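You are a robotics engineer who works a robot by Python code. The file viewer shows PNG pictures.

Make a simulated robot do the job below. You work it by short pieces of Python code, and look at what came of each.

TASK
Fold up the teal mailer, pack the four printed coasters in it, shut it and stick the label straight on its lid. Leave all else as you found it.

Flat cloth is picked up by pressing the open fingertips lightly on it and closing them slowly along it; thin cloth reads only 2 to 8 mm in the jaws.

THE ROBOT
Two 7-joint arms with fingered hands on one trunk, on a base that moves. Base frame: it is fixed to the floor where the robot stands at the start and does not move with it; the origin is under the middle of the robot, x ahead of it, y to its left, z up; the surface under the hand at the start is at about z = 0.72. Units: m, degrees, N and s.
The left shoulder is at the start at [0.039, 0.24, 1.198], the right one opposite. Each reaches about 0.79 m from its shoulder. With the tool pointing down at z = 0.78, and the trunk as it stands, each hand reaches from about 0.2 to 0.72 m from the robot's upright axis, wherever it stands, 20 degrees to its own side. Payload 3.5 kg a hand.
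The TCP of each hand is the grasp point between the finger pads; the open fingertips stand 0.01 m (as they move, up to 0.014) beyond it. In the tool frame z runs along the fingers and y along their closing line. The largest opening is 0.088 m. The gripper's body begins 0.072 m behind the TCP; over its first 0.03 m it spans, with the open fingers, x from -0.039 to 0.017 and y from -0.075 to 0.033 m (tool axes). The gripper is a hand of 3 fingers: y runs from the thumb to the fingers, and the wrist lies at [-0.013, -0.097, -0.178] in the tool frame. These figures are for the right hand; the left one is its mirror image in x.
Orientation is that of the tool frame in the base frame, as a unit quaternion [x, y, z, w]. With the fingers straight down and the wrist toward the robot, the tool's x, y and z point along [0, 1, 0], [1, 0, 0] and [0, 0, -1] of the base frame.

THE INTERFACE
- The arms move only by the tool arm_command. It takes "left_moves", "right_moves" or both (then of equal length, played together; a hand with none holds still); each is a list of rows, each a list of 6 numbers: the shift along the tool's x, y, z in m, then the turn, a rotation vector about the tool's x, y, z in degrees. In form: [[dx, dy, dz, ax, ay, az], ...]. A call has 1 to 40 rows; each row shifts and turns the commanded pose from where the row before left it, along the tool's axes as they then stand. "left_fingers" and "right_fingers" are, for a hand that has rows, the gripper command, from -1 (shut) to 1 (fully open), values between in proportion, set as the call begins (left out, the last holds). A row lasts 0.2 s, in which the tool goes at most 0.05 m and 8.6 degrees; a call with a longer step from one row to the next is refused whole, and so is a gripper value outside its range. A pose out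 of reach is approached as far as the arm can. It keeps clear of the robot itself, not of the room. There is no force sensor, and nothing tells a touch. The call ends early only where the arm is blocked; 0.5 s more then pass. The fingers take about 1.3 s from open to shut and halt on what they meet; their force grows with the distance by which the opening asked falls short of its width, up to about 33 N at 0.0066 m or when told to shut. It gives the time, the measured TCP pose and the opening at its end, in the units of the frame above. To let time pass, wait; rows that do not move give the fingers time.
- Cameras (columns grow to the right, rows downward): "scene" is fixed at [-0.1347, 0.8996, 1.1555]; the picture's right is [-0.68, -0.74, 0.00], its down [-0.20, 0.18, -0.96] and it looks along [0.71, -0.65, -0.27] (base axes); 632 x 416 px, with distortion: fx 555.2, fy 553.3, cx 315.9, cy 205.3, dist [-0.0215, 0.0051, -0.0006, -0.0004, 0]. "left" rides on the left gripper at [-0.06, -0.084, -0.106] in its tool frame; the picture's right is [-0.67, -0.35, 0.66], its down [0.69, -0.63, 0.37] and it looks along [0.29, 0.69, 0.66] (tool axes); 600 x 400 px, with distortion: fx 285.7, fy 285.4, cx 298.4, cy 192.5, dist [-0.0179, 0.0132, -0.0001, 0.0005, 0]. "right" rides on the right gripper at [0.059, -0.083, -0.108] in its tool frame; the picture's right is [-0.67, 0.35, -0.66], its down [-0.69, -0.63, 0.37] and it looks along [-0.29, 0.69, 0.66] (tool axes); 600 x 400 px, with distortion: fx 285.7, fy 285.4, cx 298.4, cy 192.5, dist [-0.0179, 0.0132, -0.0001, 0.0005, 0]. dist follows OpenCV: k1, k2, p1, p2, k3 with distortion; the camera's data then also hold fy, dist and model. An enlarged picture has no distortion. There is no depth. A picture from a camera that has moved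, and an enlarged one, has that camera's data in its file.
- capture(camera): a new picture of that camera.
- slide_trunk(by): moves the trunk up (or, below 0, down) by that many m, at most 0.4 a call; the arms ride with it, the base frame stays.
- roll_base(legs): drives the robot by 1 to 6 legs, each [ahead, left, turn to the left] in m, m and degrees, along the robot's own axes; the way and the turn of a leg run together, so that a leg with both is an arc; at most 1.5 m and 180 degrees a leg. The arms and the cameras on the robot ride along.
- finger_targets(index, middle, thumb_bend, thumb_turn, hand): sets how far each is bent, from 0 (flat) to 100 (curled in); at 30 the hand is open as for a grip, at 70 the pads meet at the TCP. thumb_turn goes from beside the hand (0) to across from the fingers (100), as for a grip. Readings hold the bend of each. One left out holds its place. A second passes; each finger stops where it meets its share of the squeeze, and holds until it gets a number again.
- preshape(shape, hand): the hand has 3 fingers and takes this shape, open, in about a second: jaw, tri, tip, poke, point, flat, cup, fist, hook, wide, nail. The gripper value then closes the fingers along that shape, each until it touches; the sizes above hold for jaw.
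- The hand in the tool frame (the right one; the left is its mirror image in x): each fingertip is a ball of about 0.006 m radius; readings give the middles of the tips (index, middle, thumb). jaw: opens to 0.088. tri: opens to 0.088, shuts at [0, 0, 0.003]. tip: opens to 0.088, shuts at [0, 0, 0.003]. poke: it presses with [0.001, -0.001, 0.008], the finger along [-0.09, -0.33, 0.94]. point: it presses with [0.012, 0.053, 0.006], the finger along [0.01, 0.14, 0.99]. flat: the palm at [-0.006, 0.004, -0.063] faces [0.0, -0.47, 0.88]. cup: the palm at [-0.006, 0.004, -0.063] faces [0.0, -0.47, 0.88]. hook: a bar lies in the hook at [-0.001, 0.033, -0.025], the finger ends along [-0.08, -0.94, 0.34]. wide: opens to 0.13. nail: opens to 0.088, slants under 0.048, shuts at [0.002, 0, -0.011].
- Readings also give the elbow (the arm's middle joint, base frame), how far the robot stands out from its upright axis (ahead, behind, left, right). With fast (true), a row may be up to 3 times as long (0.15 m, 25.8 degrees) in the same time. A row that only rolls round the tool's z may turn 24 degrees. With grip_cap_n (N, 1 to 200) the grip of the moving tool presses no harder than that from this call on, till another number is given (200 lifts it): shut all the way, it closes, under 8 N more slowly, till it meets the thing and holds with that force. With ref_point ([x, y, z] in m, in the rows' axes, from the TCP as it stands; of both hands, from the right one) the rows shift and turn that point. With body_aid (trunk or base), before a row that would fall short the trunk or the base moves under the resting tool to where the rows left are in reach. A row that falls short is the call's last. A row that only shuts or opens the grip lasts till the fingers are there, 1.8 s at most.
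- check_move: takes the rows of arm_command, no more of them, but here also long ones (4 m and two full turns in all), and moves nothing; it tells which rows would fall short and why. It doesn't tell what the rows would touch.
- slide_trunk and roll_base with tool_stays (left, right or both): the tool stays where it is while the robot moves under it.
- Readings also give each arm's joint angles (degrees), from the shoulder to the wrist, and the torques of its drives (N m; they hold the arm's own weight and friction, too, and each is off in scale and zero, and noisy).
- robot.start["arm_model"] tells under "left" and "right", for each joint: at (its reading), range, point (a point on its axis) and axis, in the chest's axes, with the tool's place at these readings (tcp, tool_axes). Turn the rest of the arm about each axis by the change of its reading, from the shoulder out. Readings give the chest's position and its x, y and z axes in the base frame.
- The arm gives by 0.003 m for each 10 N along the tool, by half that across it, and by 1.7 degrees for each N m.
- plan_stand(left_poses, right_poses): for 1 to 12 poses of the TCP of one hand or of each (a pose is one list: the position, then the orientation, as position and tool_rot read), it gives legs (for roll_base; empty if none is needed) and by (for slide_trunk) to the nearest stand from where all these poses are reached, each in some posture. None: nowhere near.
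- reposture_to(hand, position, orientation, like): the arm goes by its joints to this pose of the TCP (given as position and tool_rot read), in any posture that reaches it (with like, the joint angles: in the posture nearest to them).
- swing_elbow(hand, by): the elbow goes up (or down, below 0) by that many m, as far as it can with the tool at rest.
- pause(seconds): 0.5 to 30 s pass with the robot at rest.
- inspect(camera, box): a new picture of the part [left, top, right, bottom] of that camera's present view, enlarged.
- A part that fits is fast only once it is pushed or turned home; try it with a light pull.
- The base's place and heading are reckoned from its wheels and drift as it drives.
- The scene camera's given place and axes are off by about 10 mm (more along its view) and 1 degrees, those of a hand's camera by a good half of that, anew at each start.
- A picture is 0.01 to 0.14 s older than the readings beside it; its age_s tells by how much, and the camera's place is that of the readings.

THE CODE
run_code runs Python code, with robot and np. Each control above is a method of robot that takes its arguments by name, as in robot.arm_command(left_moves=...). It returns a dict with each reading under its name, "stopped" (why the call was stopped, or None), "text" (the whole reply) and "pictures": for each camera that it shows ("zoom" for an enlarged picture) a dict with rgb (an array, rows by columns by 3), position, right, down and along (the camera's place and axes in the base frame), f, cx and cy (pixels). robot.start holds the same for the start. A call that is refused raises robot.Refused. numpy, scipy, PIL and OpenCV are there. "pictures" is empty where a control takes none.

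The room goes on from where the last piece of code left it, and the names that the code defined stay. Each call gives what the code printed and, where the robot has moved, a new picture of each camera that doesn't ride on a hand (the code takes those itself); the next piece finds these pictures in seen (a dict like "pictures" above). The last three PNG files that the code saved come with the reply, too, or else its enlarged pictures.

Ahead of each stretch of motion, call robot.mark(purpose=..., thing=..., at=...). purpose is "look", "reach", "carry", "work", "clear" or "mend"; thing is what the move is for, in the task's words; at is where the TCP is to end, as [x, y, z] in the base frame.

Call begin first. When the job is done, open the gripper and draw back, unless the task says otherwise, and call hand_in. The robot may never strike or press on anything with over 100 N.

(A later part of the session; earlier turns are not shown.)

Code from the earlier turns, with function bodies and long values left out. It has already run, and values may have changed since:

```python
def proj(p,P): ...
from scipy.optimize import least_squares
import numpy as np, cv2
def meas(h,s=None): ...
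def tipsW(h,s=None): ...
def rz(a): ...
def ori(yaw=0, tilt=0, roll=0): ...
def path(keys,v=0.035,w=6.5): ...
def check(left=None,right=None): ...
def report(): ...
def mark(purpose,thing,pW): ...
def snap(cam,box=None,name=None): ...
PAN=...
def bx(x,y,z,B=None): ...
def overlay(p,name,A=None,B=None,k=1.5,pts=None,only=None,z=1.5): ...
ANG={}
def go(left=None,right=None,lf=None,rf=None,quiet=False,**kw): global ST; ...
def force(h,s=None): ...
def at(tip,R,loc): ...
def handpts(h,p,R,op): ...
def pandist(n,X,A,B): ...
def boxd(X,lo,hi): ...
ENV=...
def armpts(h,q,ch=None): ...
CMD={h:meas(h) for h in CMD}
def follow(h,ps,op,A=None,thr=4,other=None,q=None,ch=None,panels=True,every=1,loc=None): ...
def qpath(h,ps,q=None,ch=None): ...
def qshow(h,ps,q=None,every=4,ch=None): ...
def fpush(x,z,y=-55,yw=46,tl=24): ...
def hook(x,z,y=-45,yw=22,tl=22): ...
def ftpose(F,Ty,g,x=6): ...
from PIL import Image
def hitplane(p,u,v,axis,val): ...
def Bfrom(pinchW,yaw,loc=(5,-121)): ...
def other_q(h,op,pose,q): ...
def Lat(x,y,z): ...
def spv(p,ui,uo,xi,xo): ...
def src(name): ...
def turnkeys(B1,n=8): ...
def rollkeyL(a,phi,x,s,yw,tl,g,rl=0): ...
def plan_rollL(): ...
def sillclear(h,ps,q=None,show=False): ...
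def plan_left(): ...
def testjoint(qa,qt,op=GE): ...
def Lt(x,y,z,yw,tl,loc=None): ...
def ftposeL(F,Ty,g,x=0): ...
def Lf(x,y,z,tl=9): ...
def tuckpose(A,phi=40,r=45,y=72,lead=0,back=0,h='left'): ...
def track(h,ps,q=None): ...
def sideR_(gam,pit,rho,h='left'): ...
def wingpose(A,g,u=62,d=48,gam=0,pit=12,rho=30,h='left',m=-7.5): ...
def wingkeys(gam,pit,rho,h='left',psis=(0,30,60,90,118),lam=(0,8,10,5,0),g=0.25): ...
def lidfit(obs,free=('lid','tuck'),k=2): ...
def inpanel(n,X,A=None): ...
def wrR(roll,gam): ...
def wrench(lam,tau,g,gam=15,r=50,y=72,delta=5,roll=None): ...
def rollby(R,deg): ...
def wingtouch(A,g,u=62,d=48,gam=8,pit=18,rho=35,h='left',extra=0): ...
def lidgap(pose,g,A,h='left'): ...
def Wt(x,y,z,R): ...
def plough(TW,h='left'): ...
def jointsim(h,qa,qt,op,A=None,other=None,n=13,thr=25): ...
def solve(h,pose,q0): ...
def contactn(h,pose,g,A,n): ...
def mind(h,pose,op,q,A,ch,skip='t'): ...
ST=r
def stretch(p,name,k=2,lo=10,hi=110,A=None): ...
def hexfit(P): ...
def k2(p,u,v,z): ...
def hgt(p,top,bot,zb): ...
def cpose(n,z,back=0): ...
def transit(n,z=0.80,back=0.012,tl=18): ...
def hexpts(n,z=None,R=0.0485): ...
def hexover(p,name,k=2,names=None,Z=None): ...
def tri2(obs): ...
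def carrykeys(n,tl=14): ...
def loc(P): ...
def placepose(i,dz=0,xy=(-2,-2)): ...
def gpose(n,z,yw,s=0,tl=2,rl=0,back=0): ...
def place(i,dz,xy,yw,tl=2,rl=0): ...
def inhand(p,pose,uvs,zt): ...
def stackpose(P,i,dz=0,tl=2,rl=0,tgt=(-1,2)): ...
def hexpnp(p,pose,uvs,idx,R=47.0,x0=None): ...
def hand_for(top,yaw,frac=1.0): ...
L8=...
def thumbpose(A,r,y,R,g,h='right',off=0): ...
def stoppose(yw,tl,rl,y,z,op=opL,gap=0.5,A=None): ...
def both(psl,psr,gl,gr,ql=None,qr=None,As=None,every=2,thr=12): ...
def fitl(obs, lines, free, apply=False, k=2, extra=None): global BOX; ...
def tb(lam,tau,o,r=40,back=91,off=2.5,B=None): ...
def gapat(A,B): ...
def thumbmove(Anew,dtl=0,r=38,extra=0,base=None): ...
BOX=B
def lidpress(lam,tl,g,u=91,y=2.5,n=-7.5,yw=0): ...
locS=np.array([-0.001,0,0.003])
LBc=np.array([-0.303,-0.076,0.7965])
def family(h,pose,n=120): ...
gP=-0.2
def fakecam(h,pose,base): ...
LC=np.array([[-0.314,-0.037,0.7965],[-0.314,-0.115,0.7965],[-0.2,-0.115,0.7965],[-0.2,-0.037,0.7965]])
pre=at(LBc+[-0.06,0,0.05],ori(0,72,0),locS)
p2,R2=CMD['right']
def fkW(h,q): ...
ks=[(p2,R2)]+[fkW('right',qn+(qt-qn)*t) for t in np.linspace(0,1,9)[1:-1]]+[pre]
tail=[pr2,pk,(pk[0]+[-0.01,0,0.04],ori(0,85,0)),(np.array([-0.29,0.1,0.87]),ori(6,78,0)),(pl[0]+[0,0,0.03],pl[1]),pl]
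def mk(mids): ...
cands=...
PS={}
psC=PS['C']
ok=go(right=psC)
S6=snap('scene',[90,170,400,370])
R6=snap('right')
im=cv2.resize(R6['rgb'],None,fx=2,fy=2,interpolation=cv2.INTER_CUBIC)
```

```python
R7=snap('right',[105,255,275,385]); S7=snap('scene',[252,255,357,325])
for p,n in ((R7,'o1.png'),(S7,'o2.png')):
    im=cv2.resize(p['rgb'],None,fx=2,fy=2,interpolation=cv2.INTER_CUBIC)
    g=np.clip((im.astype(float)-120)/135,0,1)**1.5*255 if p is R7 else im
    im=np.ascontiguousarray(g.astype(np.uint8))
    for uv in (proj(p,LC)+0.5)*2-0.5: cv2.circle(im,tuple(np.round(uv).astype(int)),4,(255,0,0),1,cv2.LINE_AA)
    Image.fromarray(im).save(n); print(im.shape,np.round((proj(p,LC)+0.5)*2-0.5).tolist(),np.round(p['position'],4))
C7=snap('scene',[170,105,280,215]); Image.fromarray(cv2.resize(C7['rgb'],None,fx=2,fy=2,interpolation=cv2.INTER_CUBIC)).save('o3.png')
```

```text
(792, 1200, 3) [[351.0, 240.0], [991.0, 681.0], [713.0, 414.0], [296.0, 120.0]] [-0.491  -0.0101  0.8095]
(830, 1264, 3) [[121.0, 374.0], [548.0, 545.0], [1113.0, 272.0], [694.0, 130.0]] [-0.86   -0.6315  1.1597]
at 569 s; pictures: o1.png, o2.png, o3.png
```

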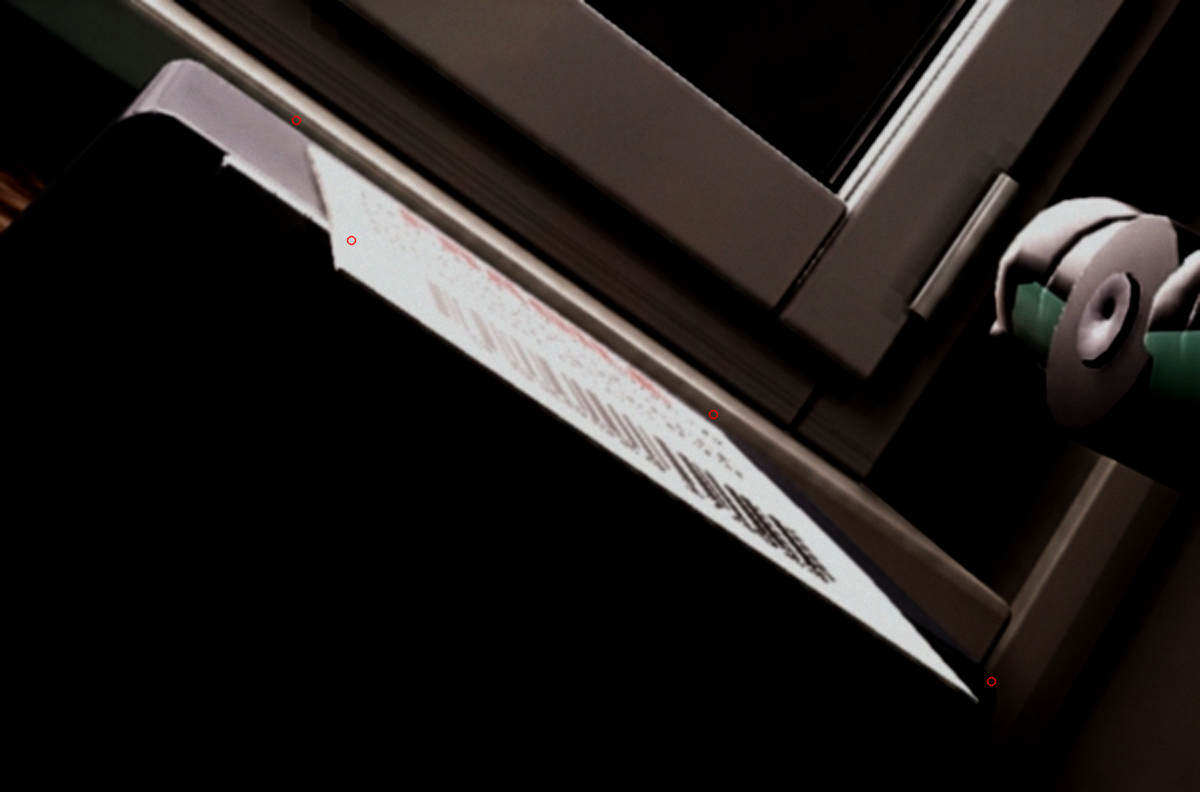

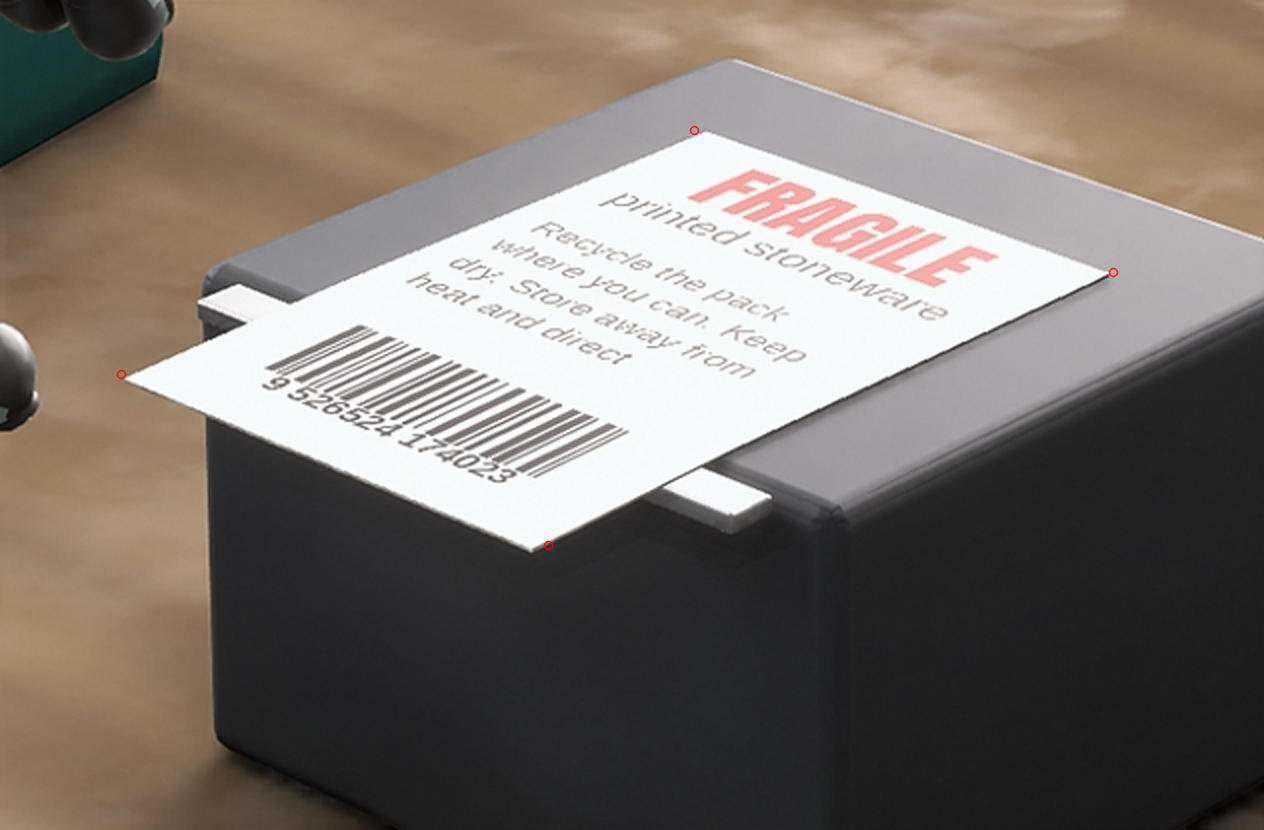

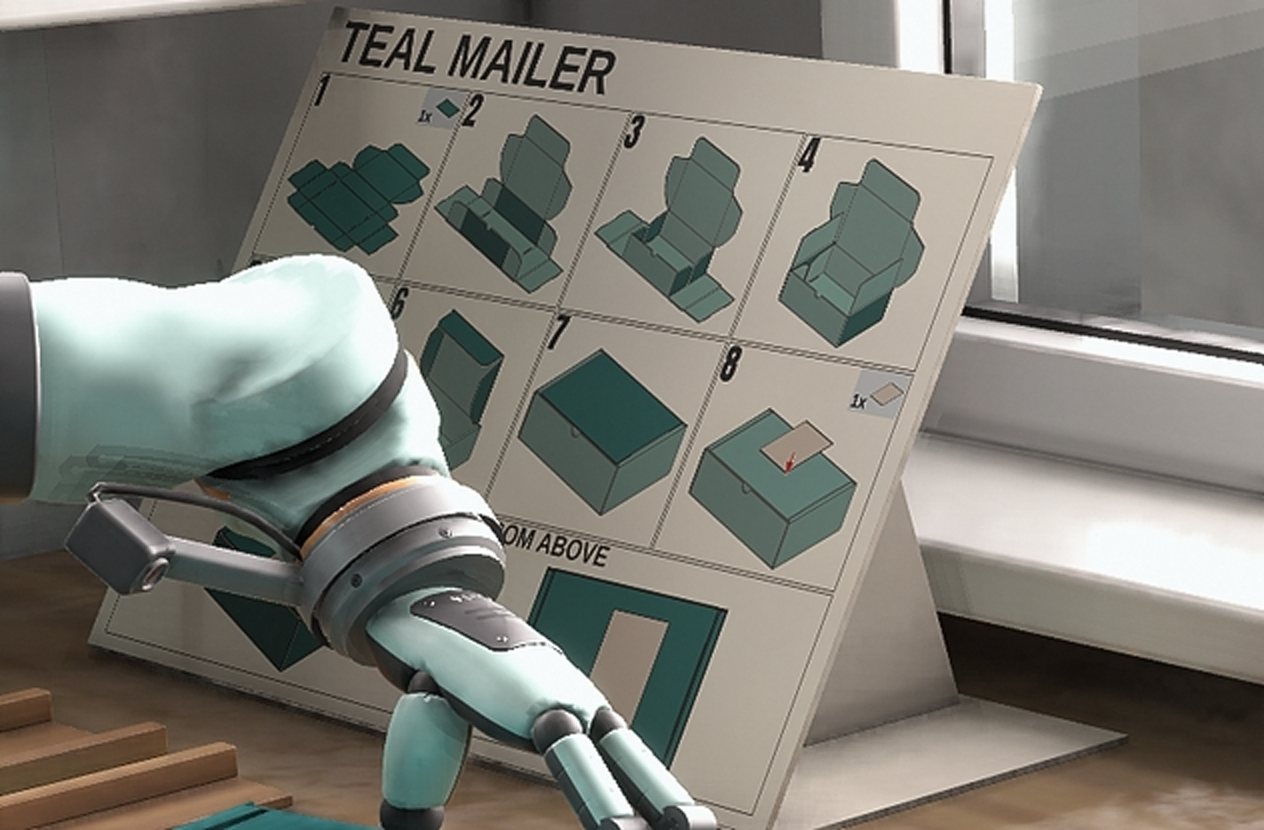

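```python
def labc(x):
    cx_,cy_,z_,a_,L_,W_=x[:6]; loc=np.array([[-L_/2,W_/2,0],[-L_/2,-W_/2,0],[L_/2,-W_/2,0],[L_/2,W_/2,0]])
    return (rz(a_).apply(loc)+[cx_,cy_,z_])/1000
obsR=np.array([(335,268),(978,702),(718,428),(307,144)],float); obsS=np.array([(124,379),(532,551),(1110,274),(707,131)],float)
def resid(p,X,uv): return ((proj(p,X)-((uv+0.5)/2-0.5))*np.linalg.norm(X-p['position'],axis=1)[:,None]/p['f']*1000).ravel()
s=least_squares(lambda x:np.r_[resid(R7,labc(x),obsR),resid(S7,labc(x),obsS)],[-257,-76,796,0,115,76.]); print(np.round(s.x,1),np.round(s.fun,1))
s1=least_squares(lambda x:resid(S7,labc([x[0],x[1],796,x[2],x[3],x[4]]),obsS),[-257,-76,0,115,76.]); print('scene only',np.round(s1.x,1),np.round(s1.fun,1))
s2=least_squares(lambda x:resid(R7,labc([x[0],x[1],x[2],x[3],s1.x[3],s1.x[4]]),obsR),[-257,-76,796,0]); print('hand only',np.round(s2.x,1),np.round(s2.fun,1))
for i in range(4): print(tri2([(R7,*obsR[i]),(S7,*obsS[i])]))
print('bar', [np.round(k2(S7,u,v,z),4) for u,v,z in ((198,303,0.794),(733,515,0.794),(772,497,0.794))])
print(ST['right_fingertips'],np.round(tipsW('right'),4))
```

```text
[-257.7  -76.7  795.3   -1.2  114.5   76.3] [ 1.  -1.3  0.3 -1.  -0.6 -0.2 -0.2 -0.9 -0.1  0.6 -0.1  0.6  0.5  1.6
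  0.4  1.6]
scene only [-257.   -76.    -0.5  115.6   75.6] [-0.2  0.1  0.1 -0.4  0.1 -0.1  0.   0.4]
hand only [-259.3  -76.5  794.8   -1.7] [ 0.4 -0.7  0.2  0.  -0.6  0.7  0.   0.1]
[-0.31357927 -0.03721881  0.79477786]
[-0.31556543 -0.11367479  0.79511232]
[-0.20175735 -0.11602627  0.7962225 ]
[-0.19987508 -0.03990859  0.79586491]
bar [array([-0.2872, -0.0237,  0.794 ]), array([-0.2882, -0.1231,  0.794 ]), array([-0.281 , -0.1234,  0.794 ])]
[[0.0046, 0.0235, 0.0033], [-0.0092, 0.0243, 0.0028], [-0.0005, -0.0241, 0.0015]] [[-0.3536 -0.0672  0.8706]
 [-0.3538 -0.081   0.8715]
 [-0.3701 -0.0721  0.8259]]
at 569 s; pictures: none, as the robot has not moved
```

```python
LAB0=np.array([-257.7,-76.5,795.4,-1.0,115,76.]); LC=labc(LAB0)
nearmid=(LC[0]+LC[1])/2; LBc=nearmid+rz(-1.0).apply([0.013,0,0])
off=np.array([0.0018,0.0028,0.0015])
pk=at(LBc-off,ori(-1,89,0),locS)
keys=[CMD['right'],at(LBc-off+[-0.043,0,0.014],ori(-0.6,83,0),locS),at(LBc-off+[-0.022,0,0.002],ori(-1,88,0),locS),pk]
ps=path(keys,v=[0.018,0.013,0.008]); print(len(ps))
ENV['label']=([-0.316,-0.116,0.7945],[-0.2,-0.036,0.7965]); ENV['bar']=([-0.289,-0.125,0.789],[-0.28,-0.022,0.795])
follow('right',[(p_+off,R_) for p_,R_ in ps],gP,thr=10,panels=False)
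r=check(right=ps)
if 'every row' in r['text']:
    mark('reach','label',pk[0]); go(right=ps)
    print(np.round(tipsW('right'),4),LBc)
    S8=snap('scene',[215,235,365,335]); R8=snap('right')
    for p,n in ((S8,'o1.png'),(R8,'o2.png')):
        im=cv2.resize(p['rgb'],None,fx=2,fy=2,interpolation=cv2.INTER_CUBIC)
        for uv in (proj(p,LC)+0.5)*2-0.5: cv2.circle(im,tuple(np.round(uv).astype(int)),4,(255,0,0),1,cv2.LINE_AA)
        for uv in (proj(p,tipsW('right'))+0.5)*2-0.5: cv2.circle(im,tuple(np.round(uv).astype(int)),4,(255,255,0),1,cv2.LINE_AA)
        Image.fromarray(im).save(n)
```

```text
8
0 [-216 -315  112] [-28  35  -9 117  31  52 -33]  
1 [-211 -317   99] [-25  34 -11 111  25  59 -33]  
2 [-204 -319   89] [-22  33 -12 106  21  65 -33]  
3 [-195 -321   81] [-18  31 -13 100  17  70 -33]  
4 [-184 -323   77] [-15  30 -13  96  15  73 -33]  
5 [-176 -325   76] [-13  30 -13  95  15  73 -32]  
6 [-168 -326   75] [-12  30 -13  94  15  73 -32]  
7 [-162 -328   75] [-11  30 -13  93  15  73 -32]  
every row is in reach
right fingertips at the last pose, as now bent (base frame): [[0.49, 0.411, 0.819], [0.476, 0.41, 0.819], [0.485, 0.412, 0.771]]
left W [-0.1309  0.3223  0.7579] err mm [ 1.8 -2.3  0.3] rot [-0.1  0.1 -0.2] gap 0.1009 bend [27.0, 26.0, 5.0, 99.0] q [ 64  25 -40  48 123 -82 -36] elbow [-0.37  0.56  0.96]
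right W [-0.3037 -0.0744  0.7942] err mm [3.3 3.1 0.2] rot [0.2 0.1 0. ] gap 0.0358 bend [54.0, 54.0, 52.0, 100.0] q [-11  30 -13  93  15  73 -32] elbow [-0.73 -0.12  0.85]
[[-0.2998 -0.0699  0.8176]
 [-0.3006 -0.0837  0.8184]
 [-0.3027 -0.0748  0.7701]] [-0.30219322 -0.07572337  0.7954    ]
at 571 s; pictures: scene, o1.png, o2.png
```

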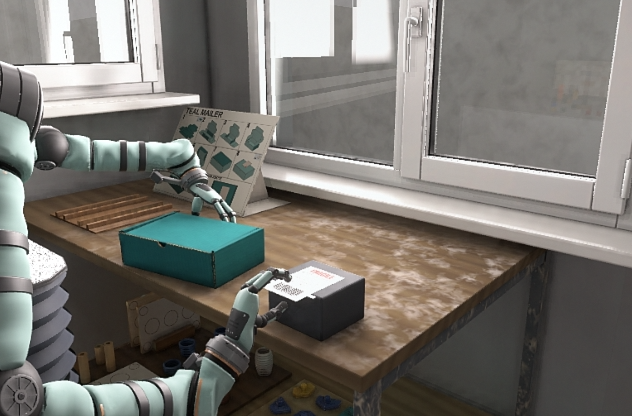

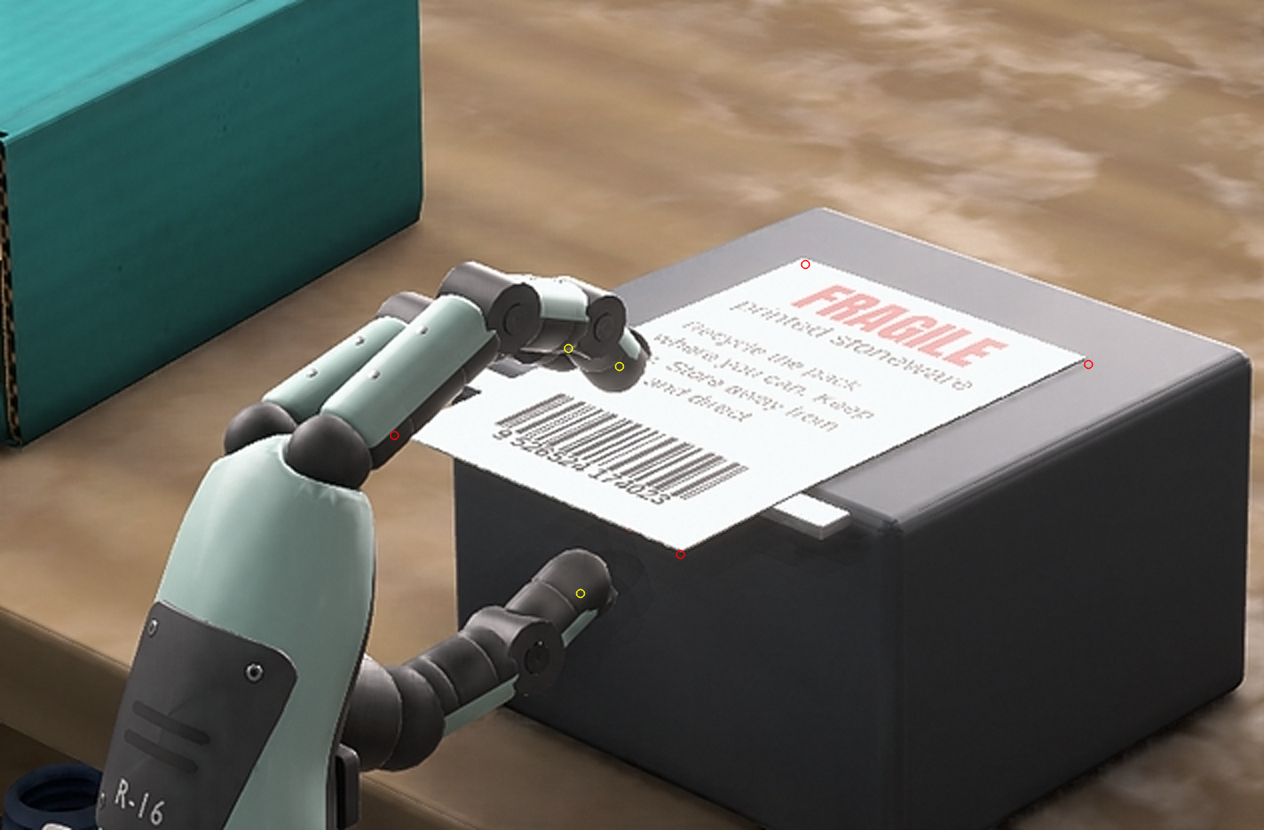

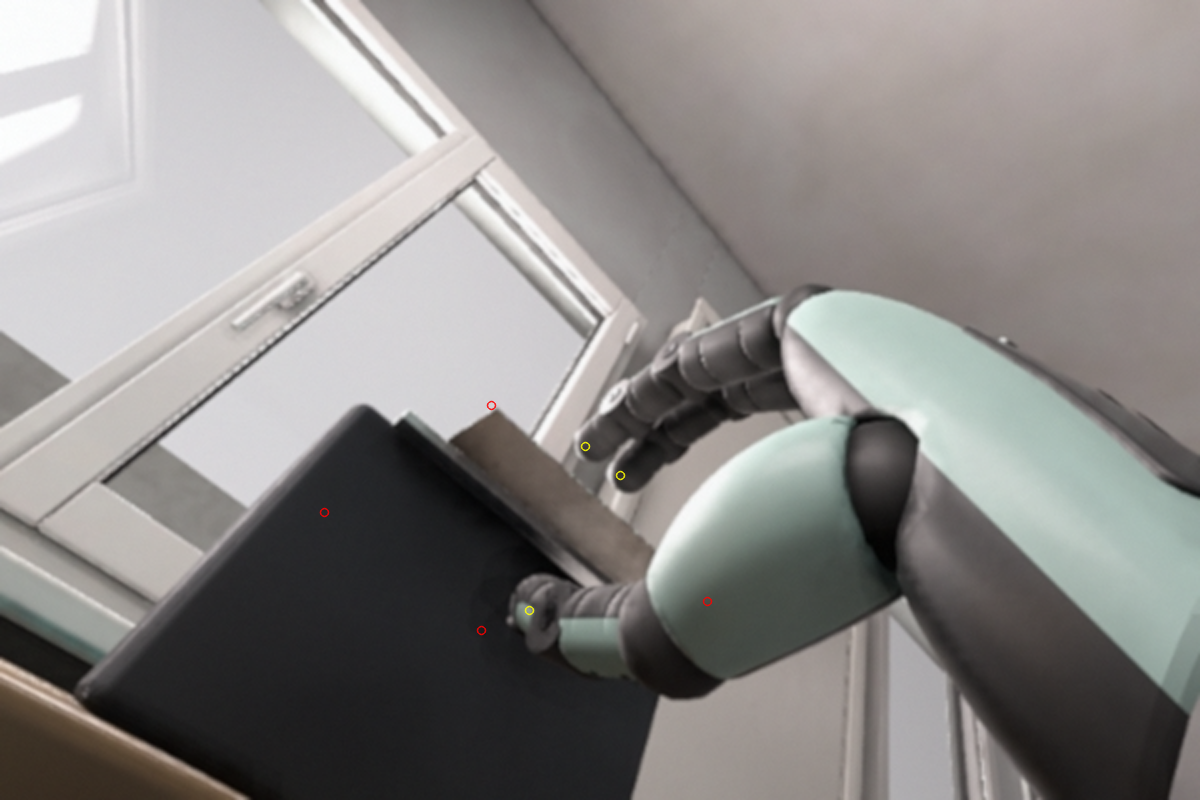

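```python
p3,R3=CMD['right']; F0=force('right')[0]
mark('reach','label',p3)
go(right=[(p3+np.array([-0.0007,0,0.0014])*t,R3) for t in (0.5,1,1,1,1)],rf=-1)
print(F0,force('right')[0],ST['right_fingertips'],np.round(tipsW('right'),4))
def labview(sbox,X=None,left=False):
    global S8,R8,L8
    S8=snap('scene',sbox); R8=snap('right'); pics=[(S8,'o1.png'),(R8,'o2.png')]
    if left: L8=snap('left'); pics.append((L8,'o3.png'))
    for p,n in pics:
        im=cv2.resize(p['rgb'],None,fx=2,fy=2,interpolation=cv2.INTER_CUBIC)
        for P_,c in ((LC if X is None else X,(255,0,0)),(np.r_[tipsW('right'),tipsW('left')],(255,255,0))):
            for uv in (proj(p,P_)+0.5)*2-0.5:
                if np.isfinite(uv).all() and np.abs(uv).max()<3000: cv2.circle(im,tuple(np.round(uv).astype(int)),4,c,1,cv2.LINE_AA)
        Image.fromarray(im).save(n)
labview([215,235,365,335])
```

```text
left W [-0.1311  0.3223  0.758 ] err mm [ 1.6 -2.3  0.4] rot [-0.1  0.1 -0.2] gap 0.1009 bend [27.0, 26.0, 5.0, 99.0] q [ 64  25 -40  48 123 -82 -36] elbow [-0.37  0.56  0.96]
right W [-0.3039 -0.0744  0.7969] err mm [3.8 3.  1.5] rot [0.2 0.1 0.2] gap 0.0 bend [71.0, 71.0, 70.0, 100.0] q [-11  30 -13  94  15  72 -32] elbow [-0.73 -0.11  0.85]
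[5.5 0.6 0.9] [ 6.6 -0.2  3.4] [[0.0045, 0.0015, 0.0033], [-0.0082, 0.0025, 0.0018], [-0.0001, -0.0046, 0.0023]] [[-0.3005 -0.07    0.7984]
 [-0.3022 -0.0827  0.7993]
 [-0.3017 -0.0745  0.7923]]
at 574 s; pictures: scene, o1.png, o2.png
```

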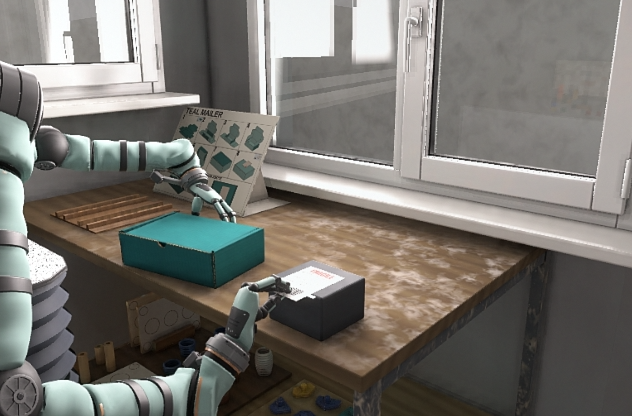

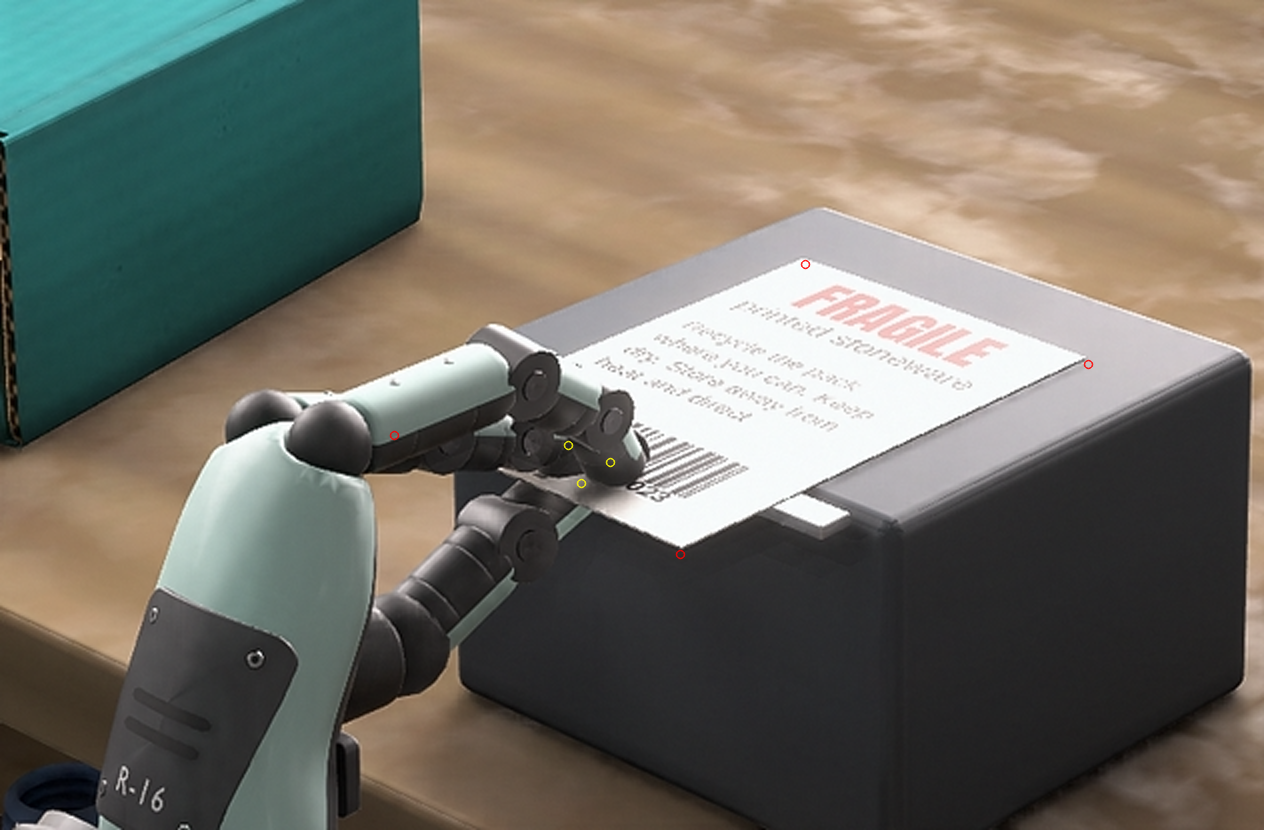

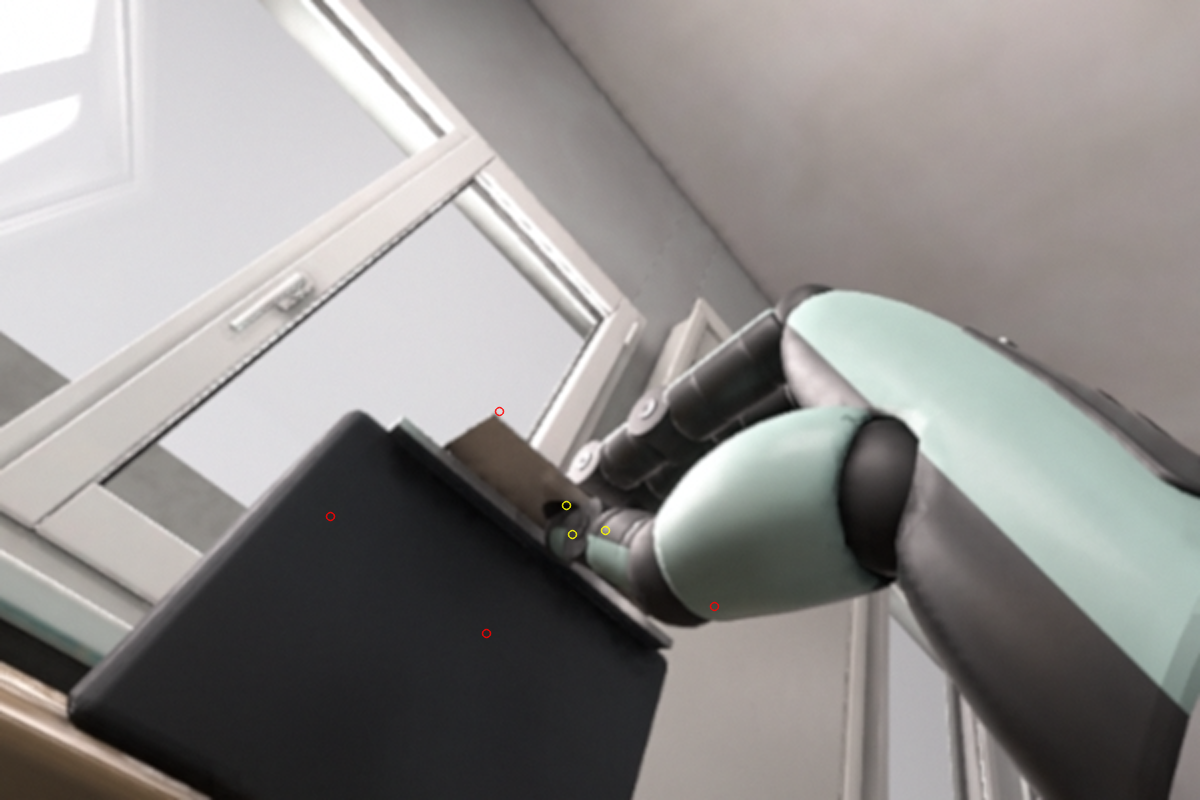

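```python
p4,R4=CMD['right']; grip0=meas('right')
LT=grip0[1].inv().apply(LC-grip0[0])   # label corners in the tool frame
print(np.round(LT*1000,1))
mark('carry','label',bx(-45,-20.4,103))
go(right=[(p4+np.array(d)/1000,R4) for d in ((-1.5,0,0.7),(-3.5,0,2),(-6,0,4.5),(-9,0,8),(-12,0,13))])
print(force('right')[0],ST['right_fingertips'])
def labnow(): p_,R_=meas('right'); return R_.apply(LT)+p_
labview([215,235,365,335],labnow())
```

```text
[[ 36.8  -1.9 -11.1]
 [-39.2  -1.6 -11.4]
 [-39.6   0.7 103.6]
 [ 36.4   0.4 103.8]]
left W [-0.1313  0.3231  0.7583] err mm [ 1.4 -1.5  0.7] rot [-0.1  0.1 -0.2] gap 0.1009 bend [27.0, 26.0, 5.0, 99.0] q [ 64  25 -40  48 123 -82 -36] elbow [-0.37  0.56  0.96]
right W [-0.3182 -0.0755  0.8087] err mm [1.4 2.  0.3] rot [0.2 0.1 0.2] gap 0.0 bend [71.0, 71.0, 70.0, 100.0] q [-14  30 -12  98  16  71 -32] elbow [-0.75 -0.12  0.85]
[6.6 0.7 1.6] [[0.0045, 0.0015, 0.0033], [-0.0082, 0.0025, 0.0018], [-0.0001, -0.0046, 0.0023]]
at 575 s; pictures: scene, o1.png, o2.png
```

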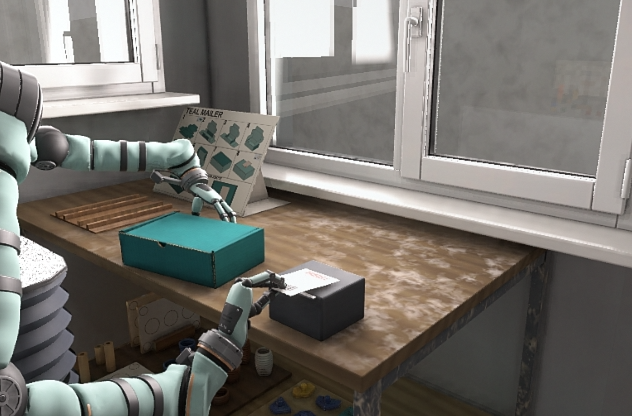

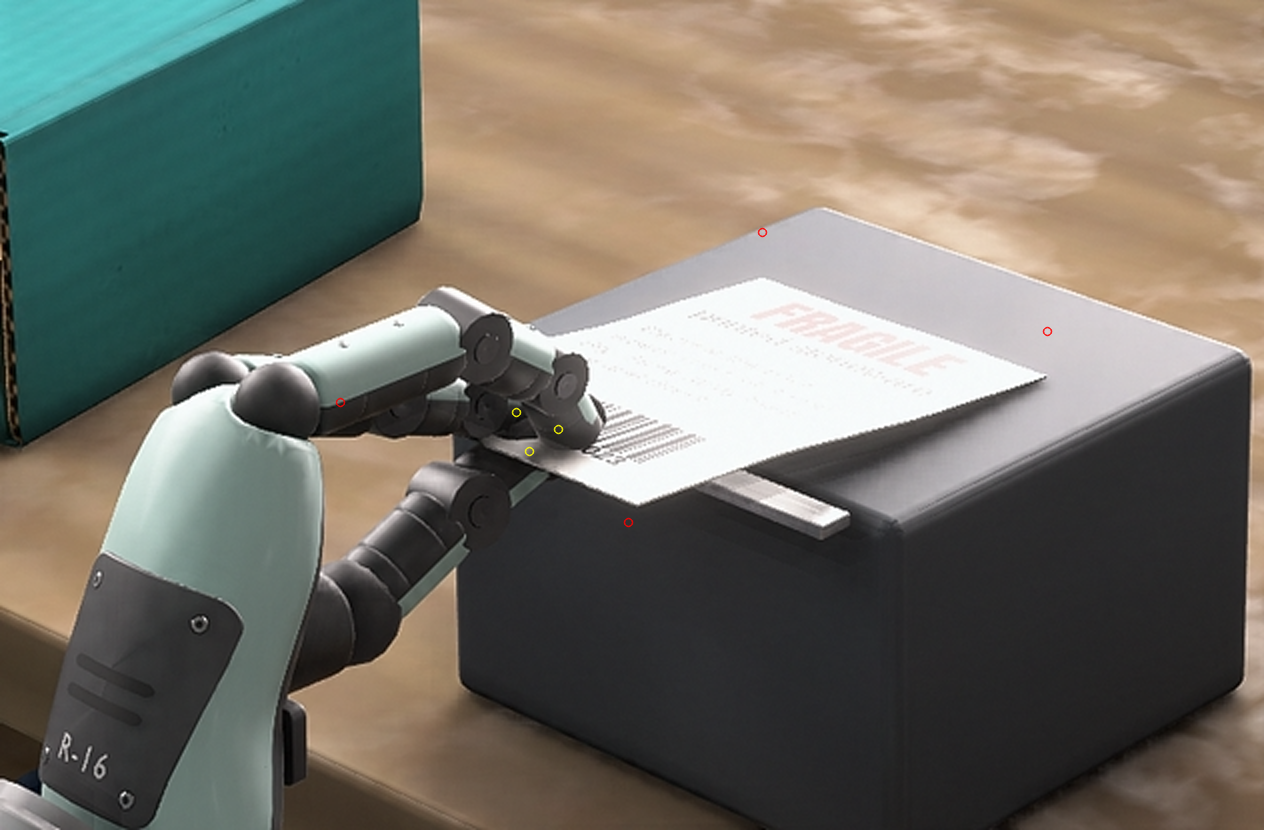

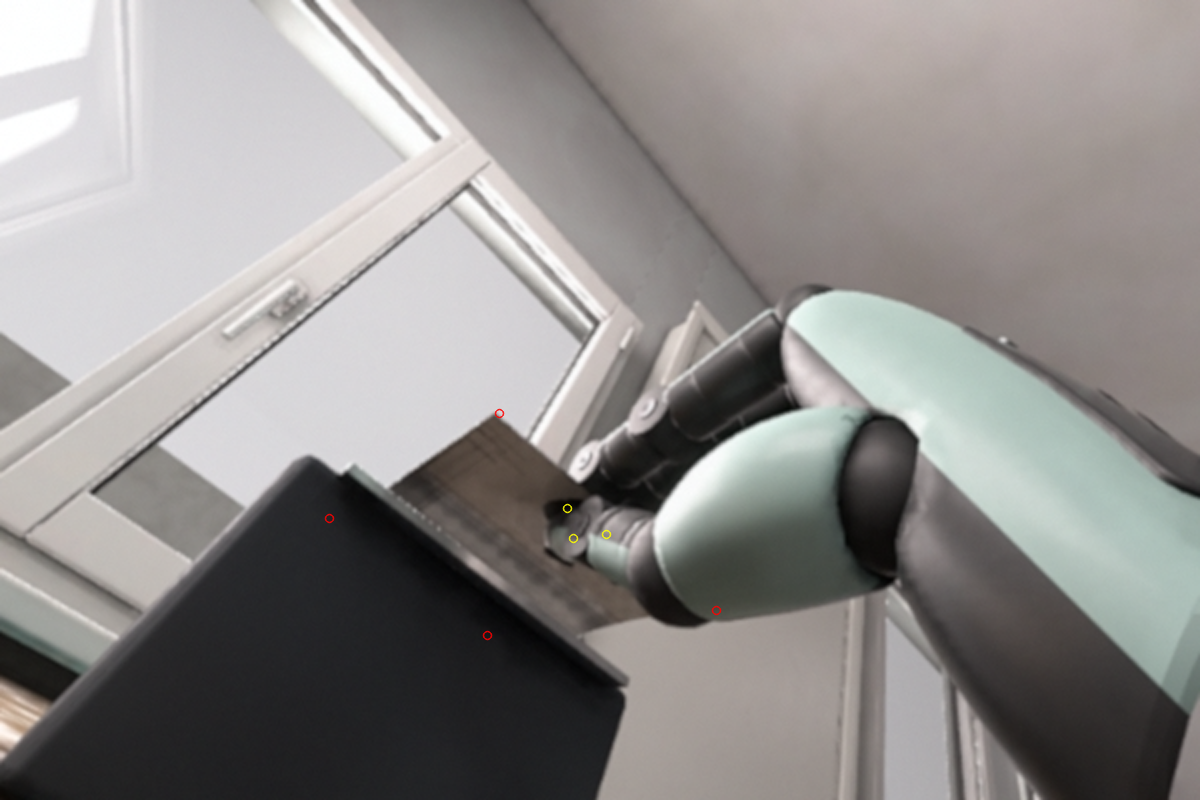

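```python
p5,R5_=CMD['right']
keys=[(p5,R5_),(p5+[-0.005,0.002,0.03],R5_),(p5+[-0.006,0.022,0.065],ori(0,89,0))]
ps=path(keys,v=[0.011,0.015]); print(len(ps)); r=check(right=ps)
if 'every row' in r['text']:
    go(right=ps); print(force('right')[0],ST['right_fingertips'])
    labview([215,205,365,305],labnow())
```

```text
6
every row is in reach
right fingertips at the last pose, as now bent (base frame): [[0.509, 0.433, 0.875], [0.495, 0.432, 0.876], [0.504, 0.433, 0.869]]
left W [-0.1314  0.3233  0.7583] err mm [ 1.2 -1.3  0.7] rot [-0.3  0.  -0.1] gap 0.1009 bend [27.0, 26.0, 5.0, 99.0] q [ 64  25 -40  48 123 -82 -36] elbow [-0.37  0.56  0.96]
right W [-0.3249 -0.0531  0.8743] err mm [0.8 2.4 0.9] rot [ 0.   0.5 -0.1] gap 0.0 bend [71.0, 71.0, 70.0, 100.0] q [-20  32 -10 115  25  58 -35] elbow [-0.77 -0.13  0.87]
[6.7 0.9 1.8] [[0.0045, 0.0015, 0.0033], [-0.0082, 0.0025, 0.0018], [-0.0001, -0.0046, 0.0023]]
at 576 s; pictures: scene, o1.png, o2.png
```

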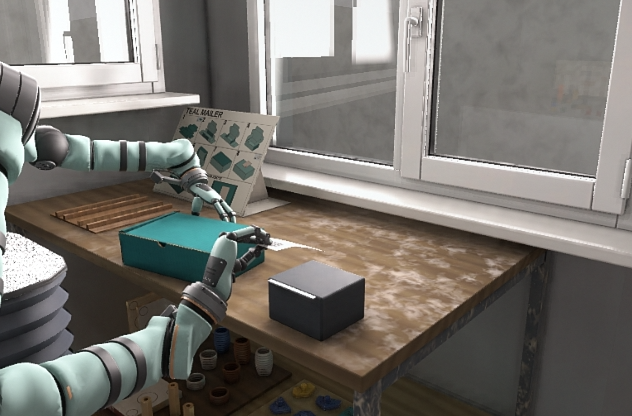

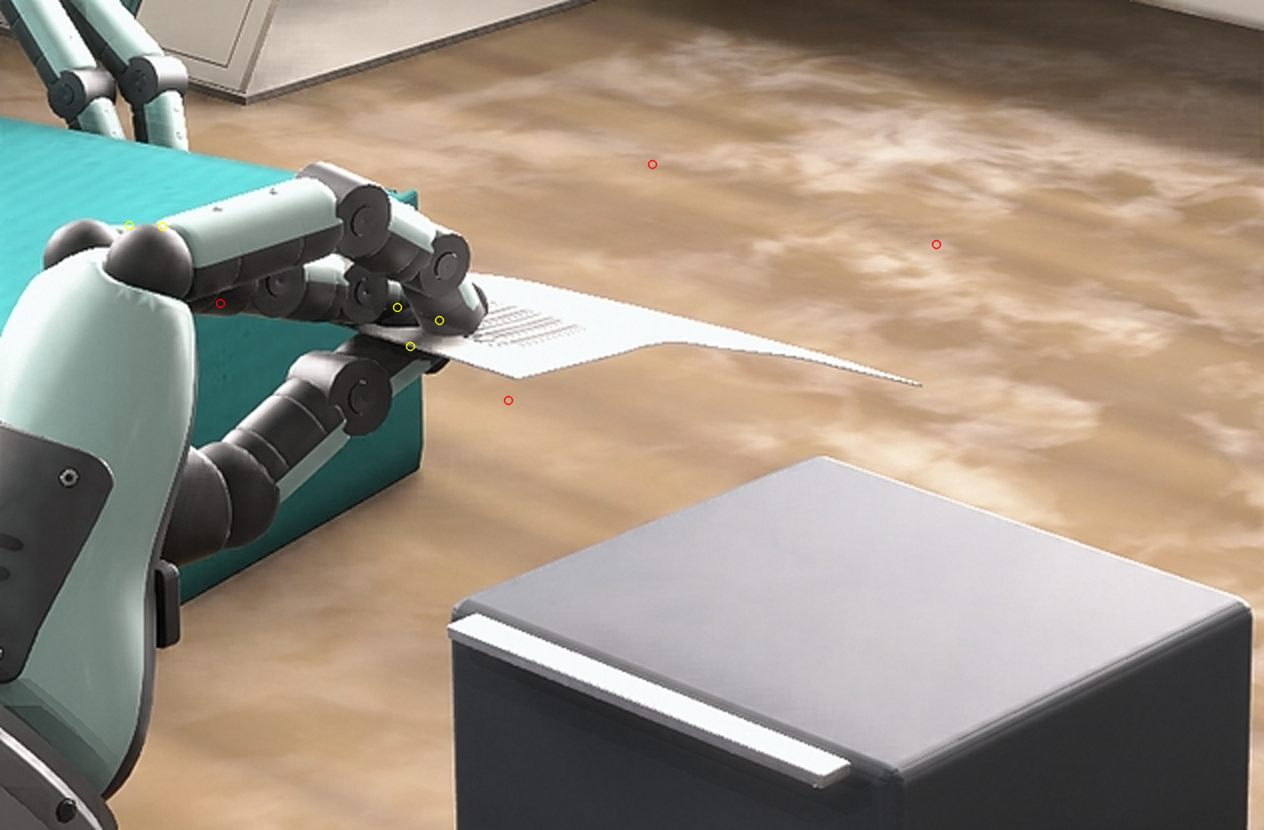

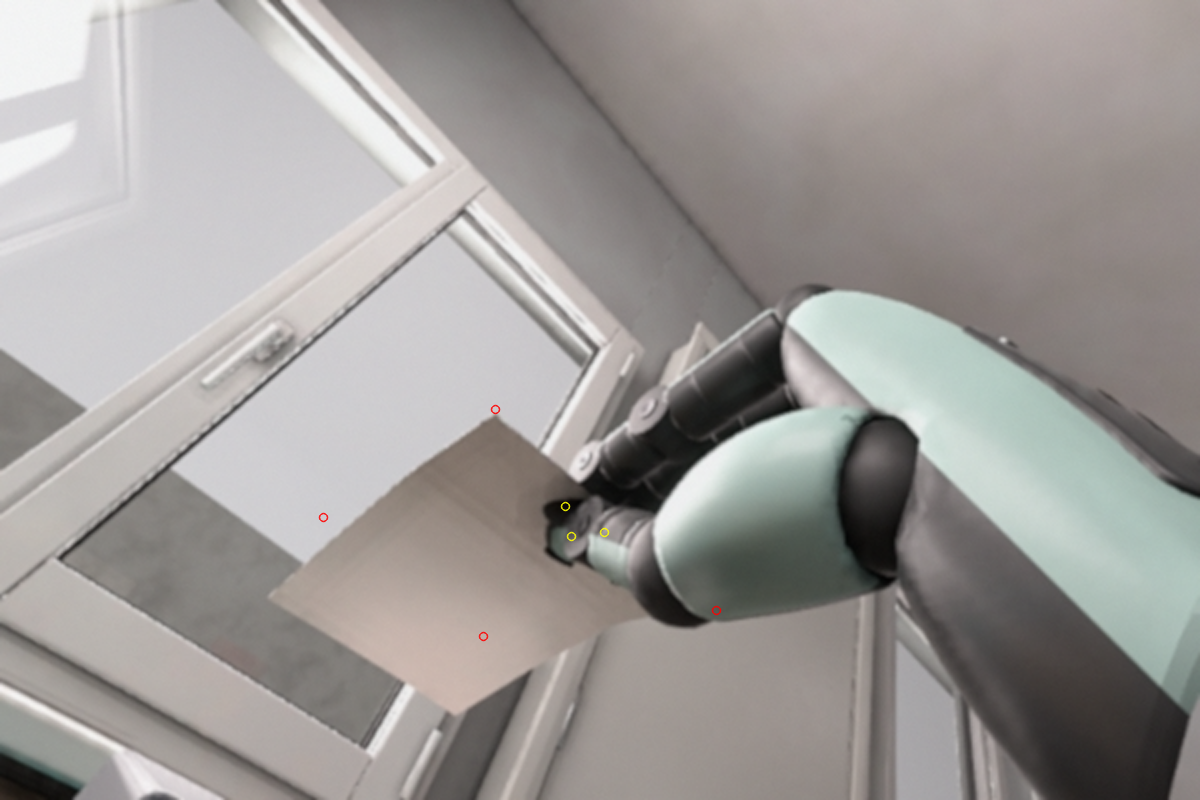

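```python
R9=snap('right',[120,195,375,365]); S9=snap('scene',[250,222,335,278]); B9=snap('scene',[110,195,275,300])
for p,n in ((R9,'o1.png'),(S9,'o2.png')): Image.fromarray(cv2.resize(p['rgb'],None,fx=2,fy=2,interpolation=cv2.INTER_CUBIC)).save(n)
Image.fromarray(cv2.resize(B9['rgb'],None,fx=2,fy=2,interpolation=cv2.INTER_CUBIC)).save('o3.png')
hold9=meas('right')
```

```text
at 576 s; pictures: o1.png, o2.png, o3.png
```

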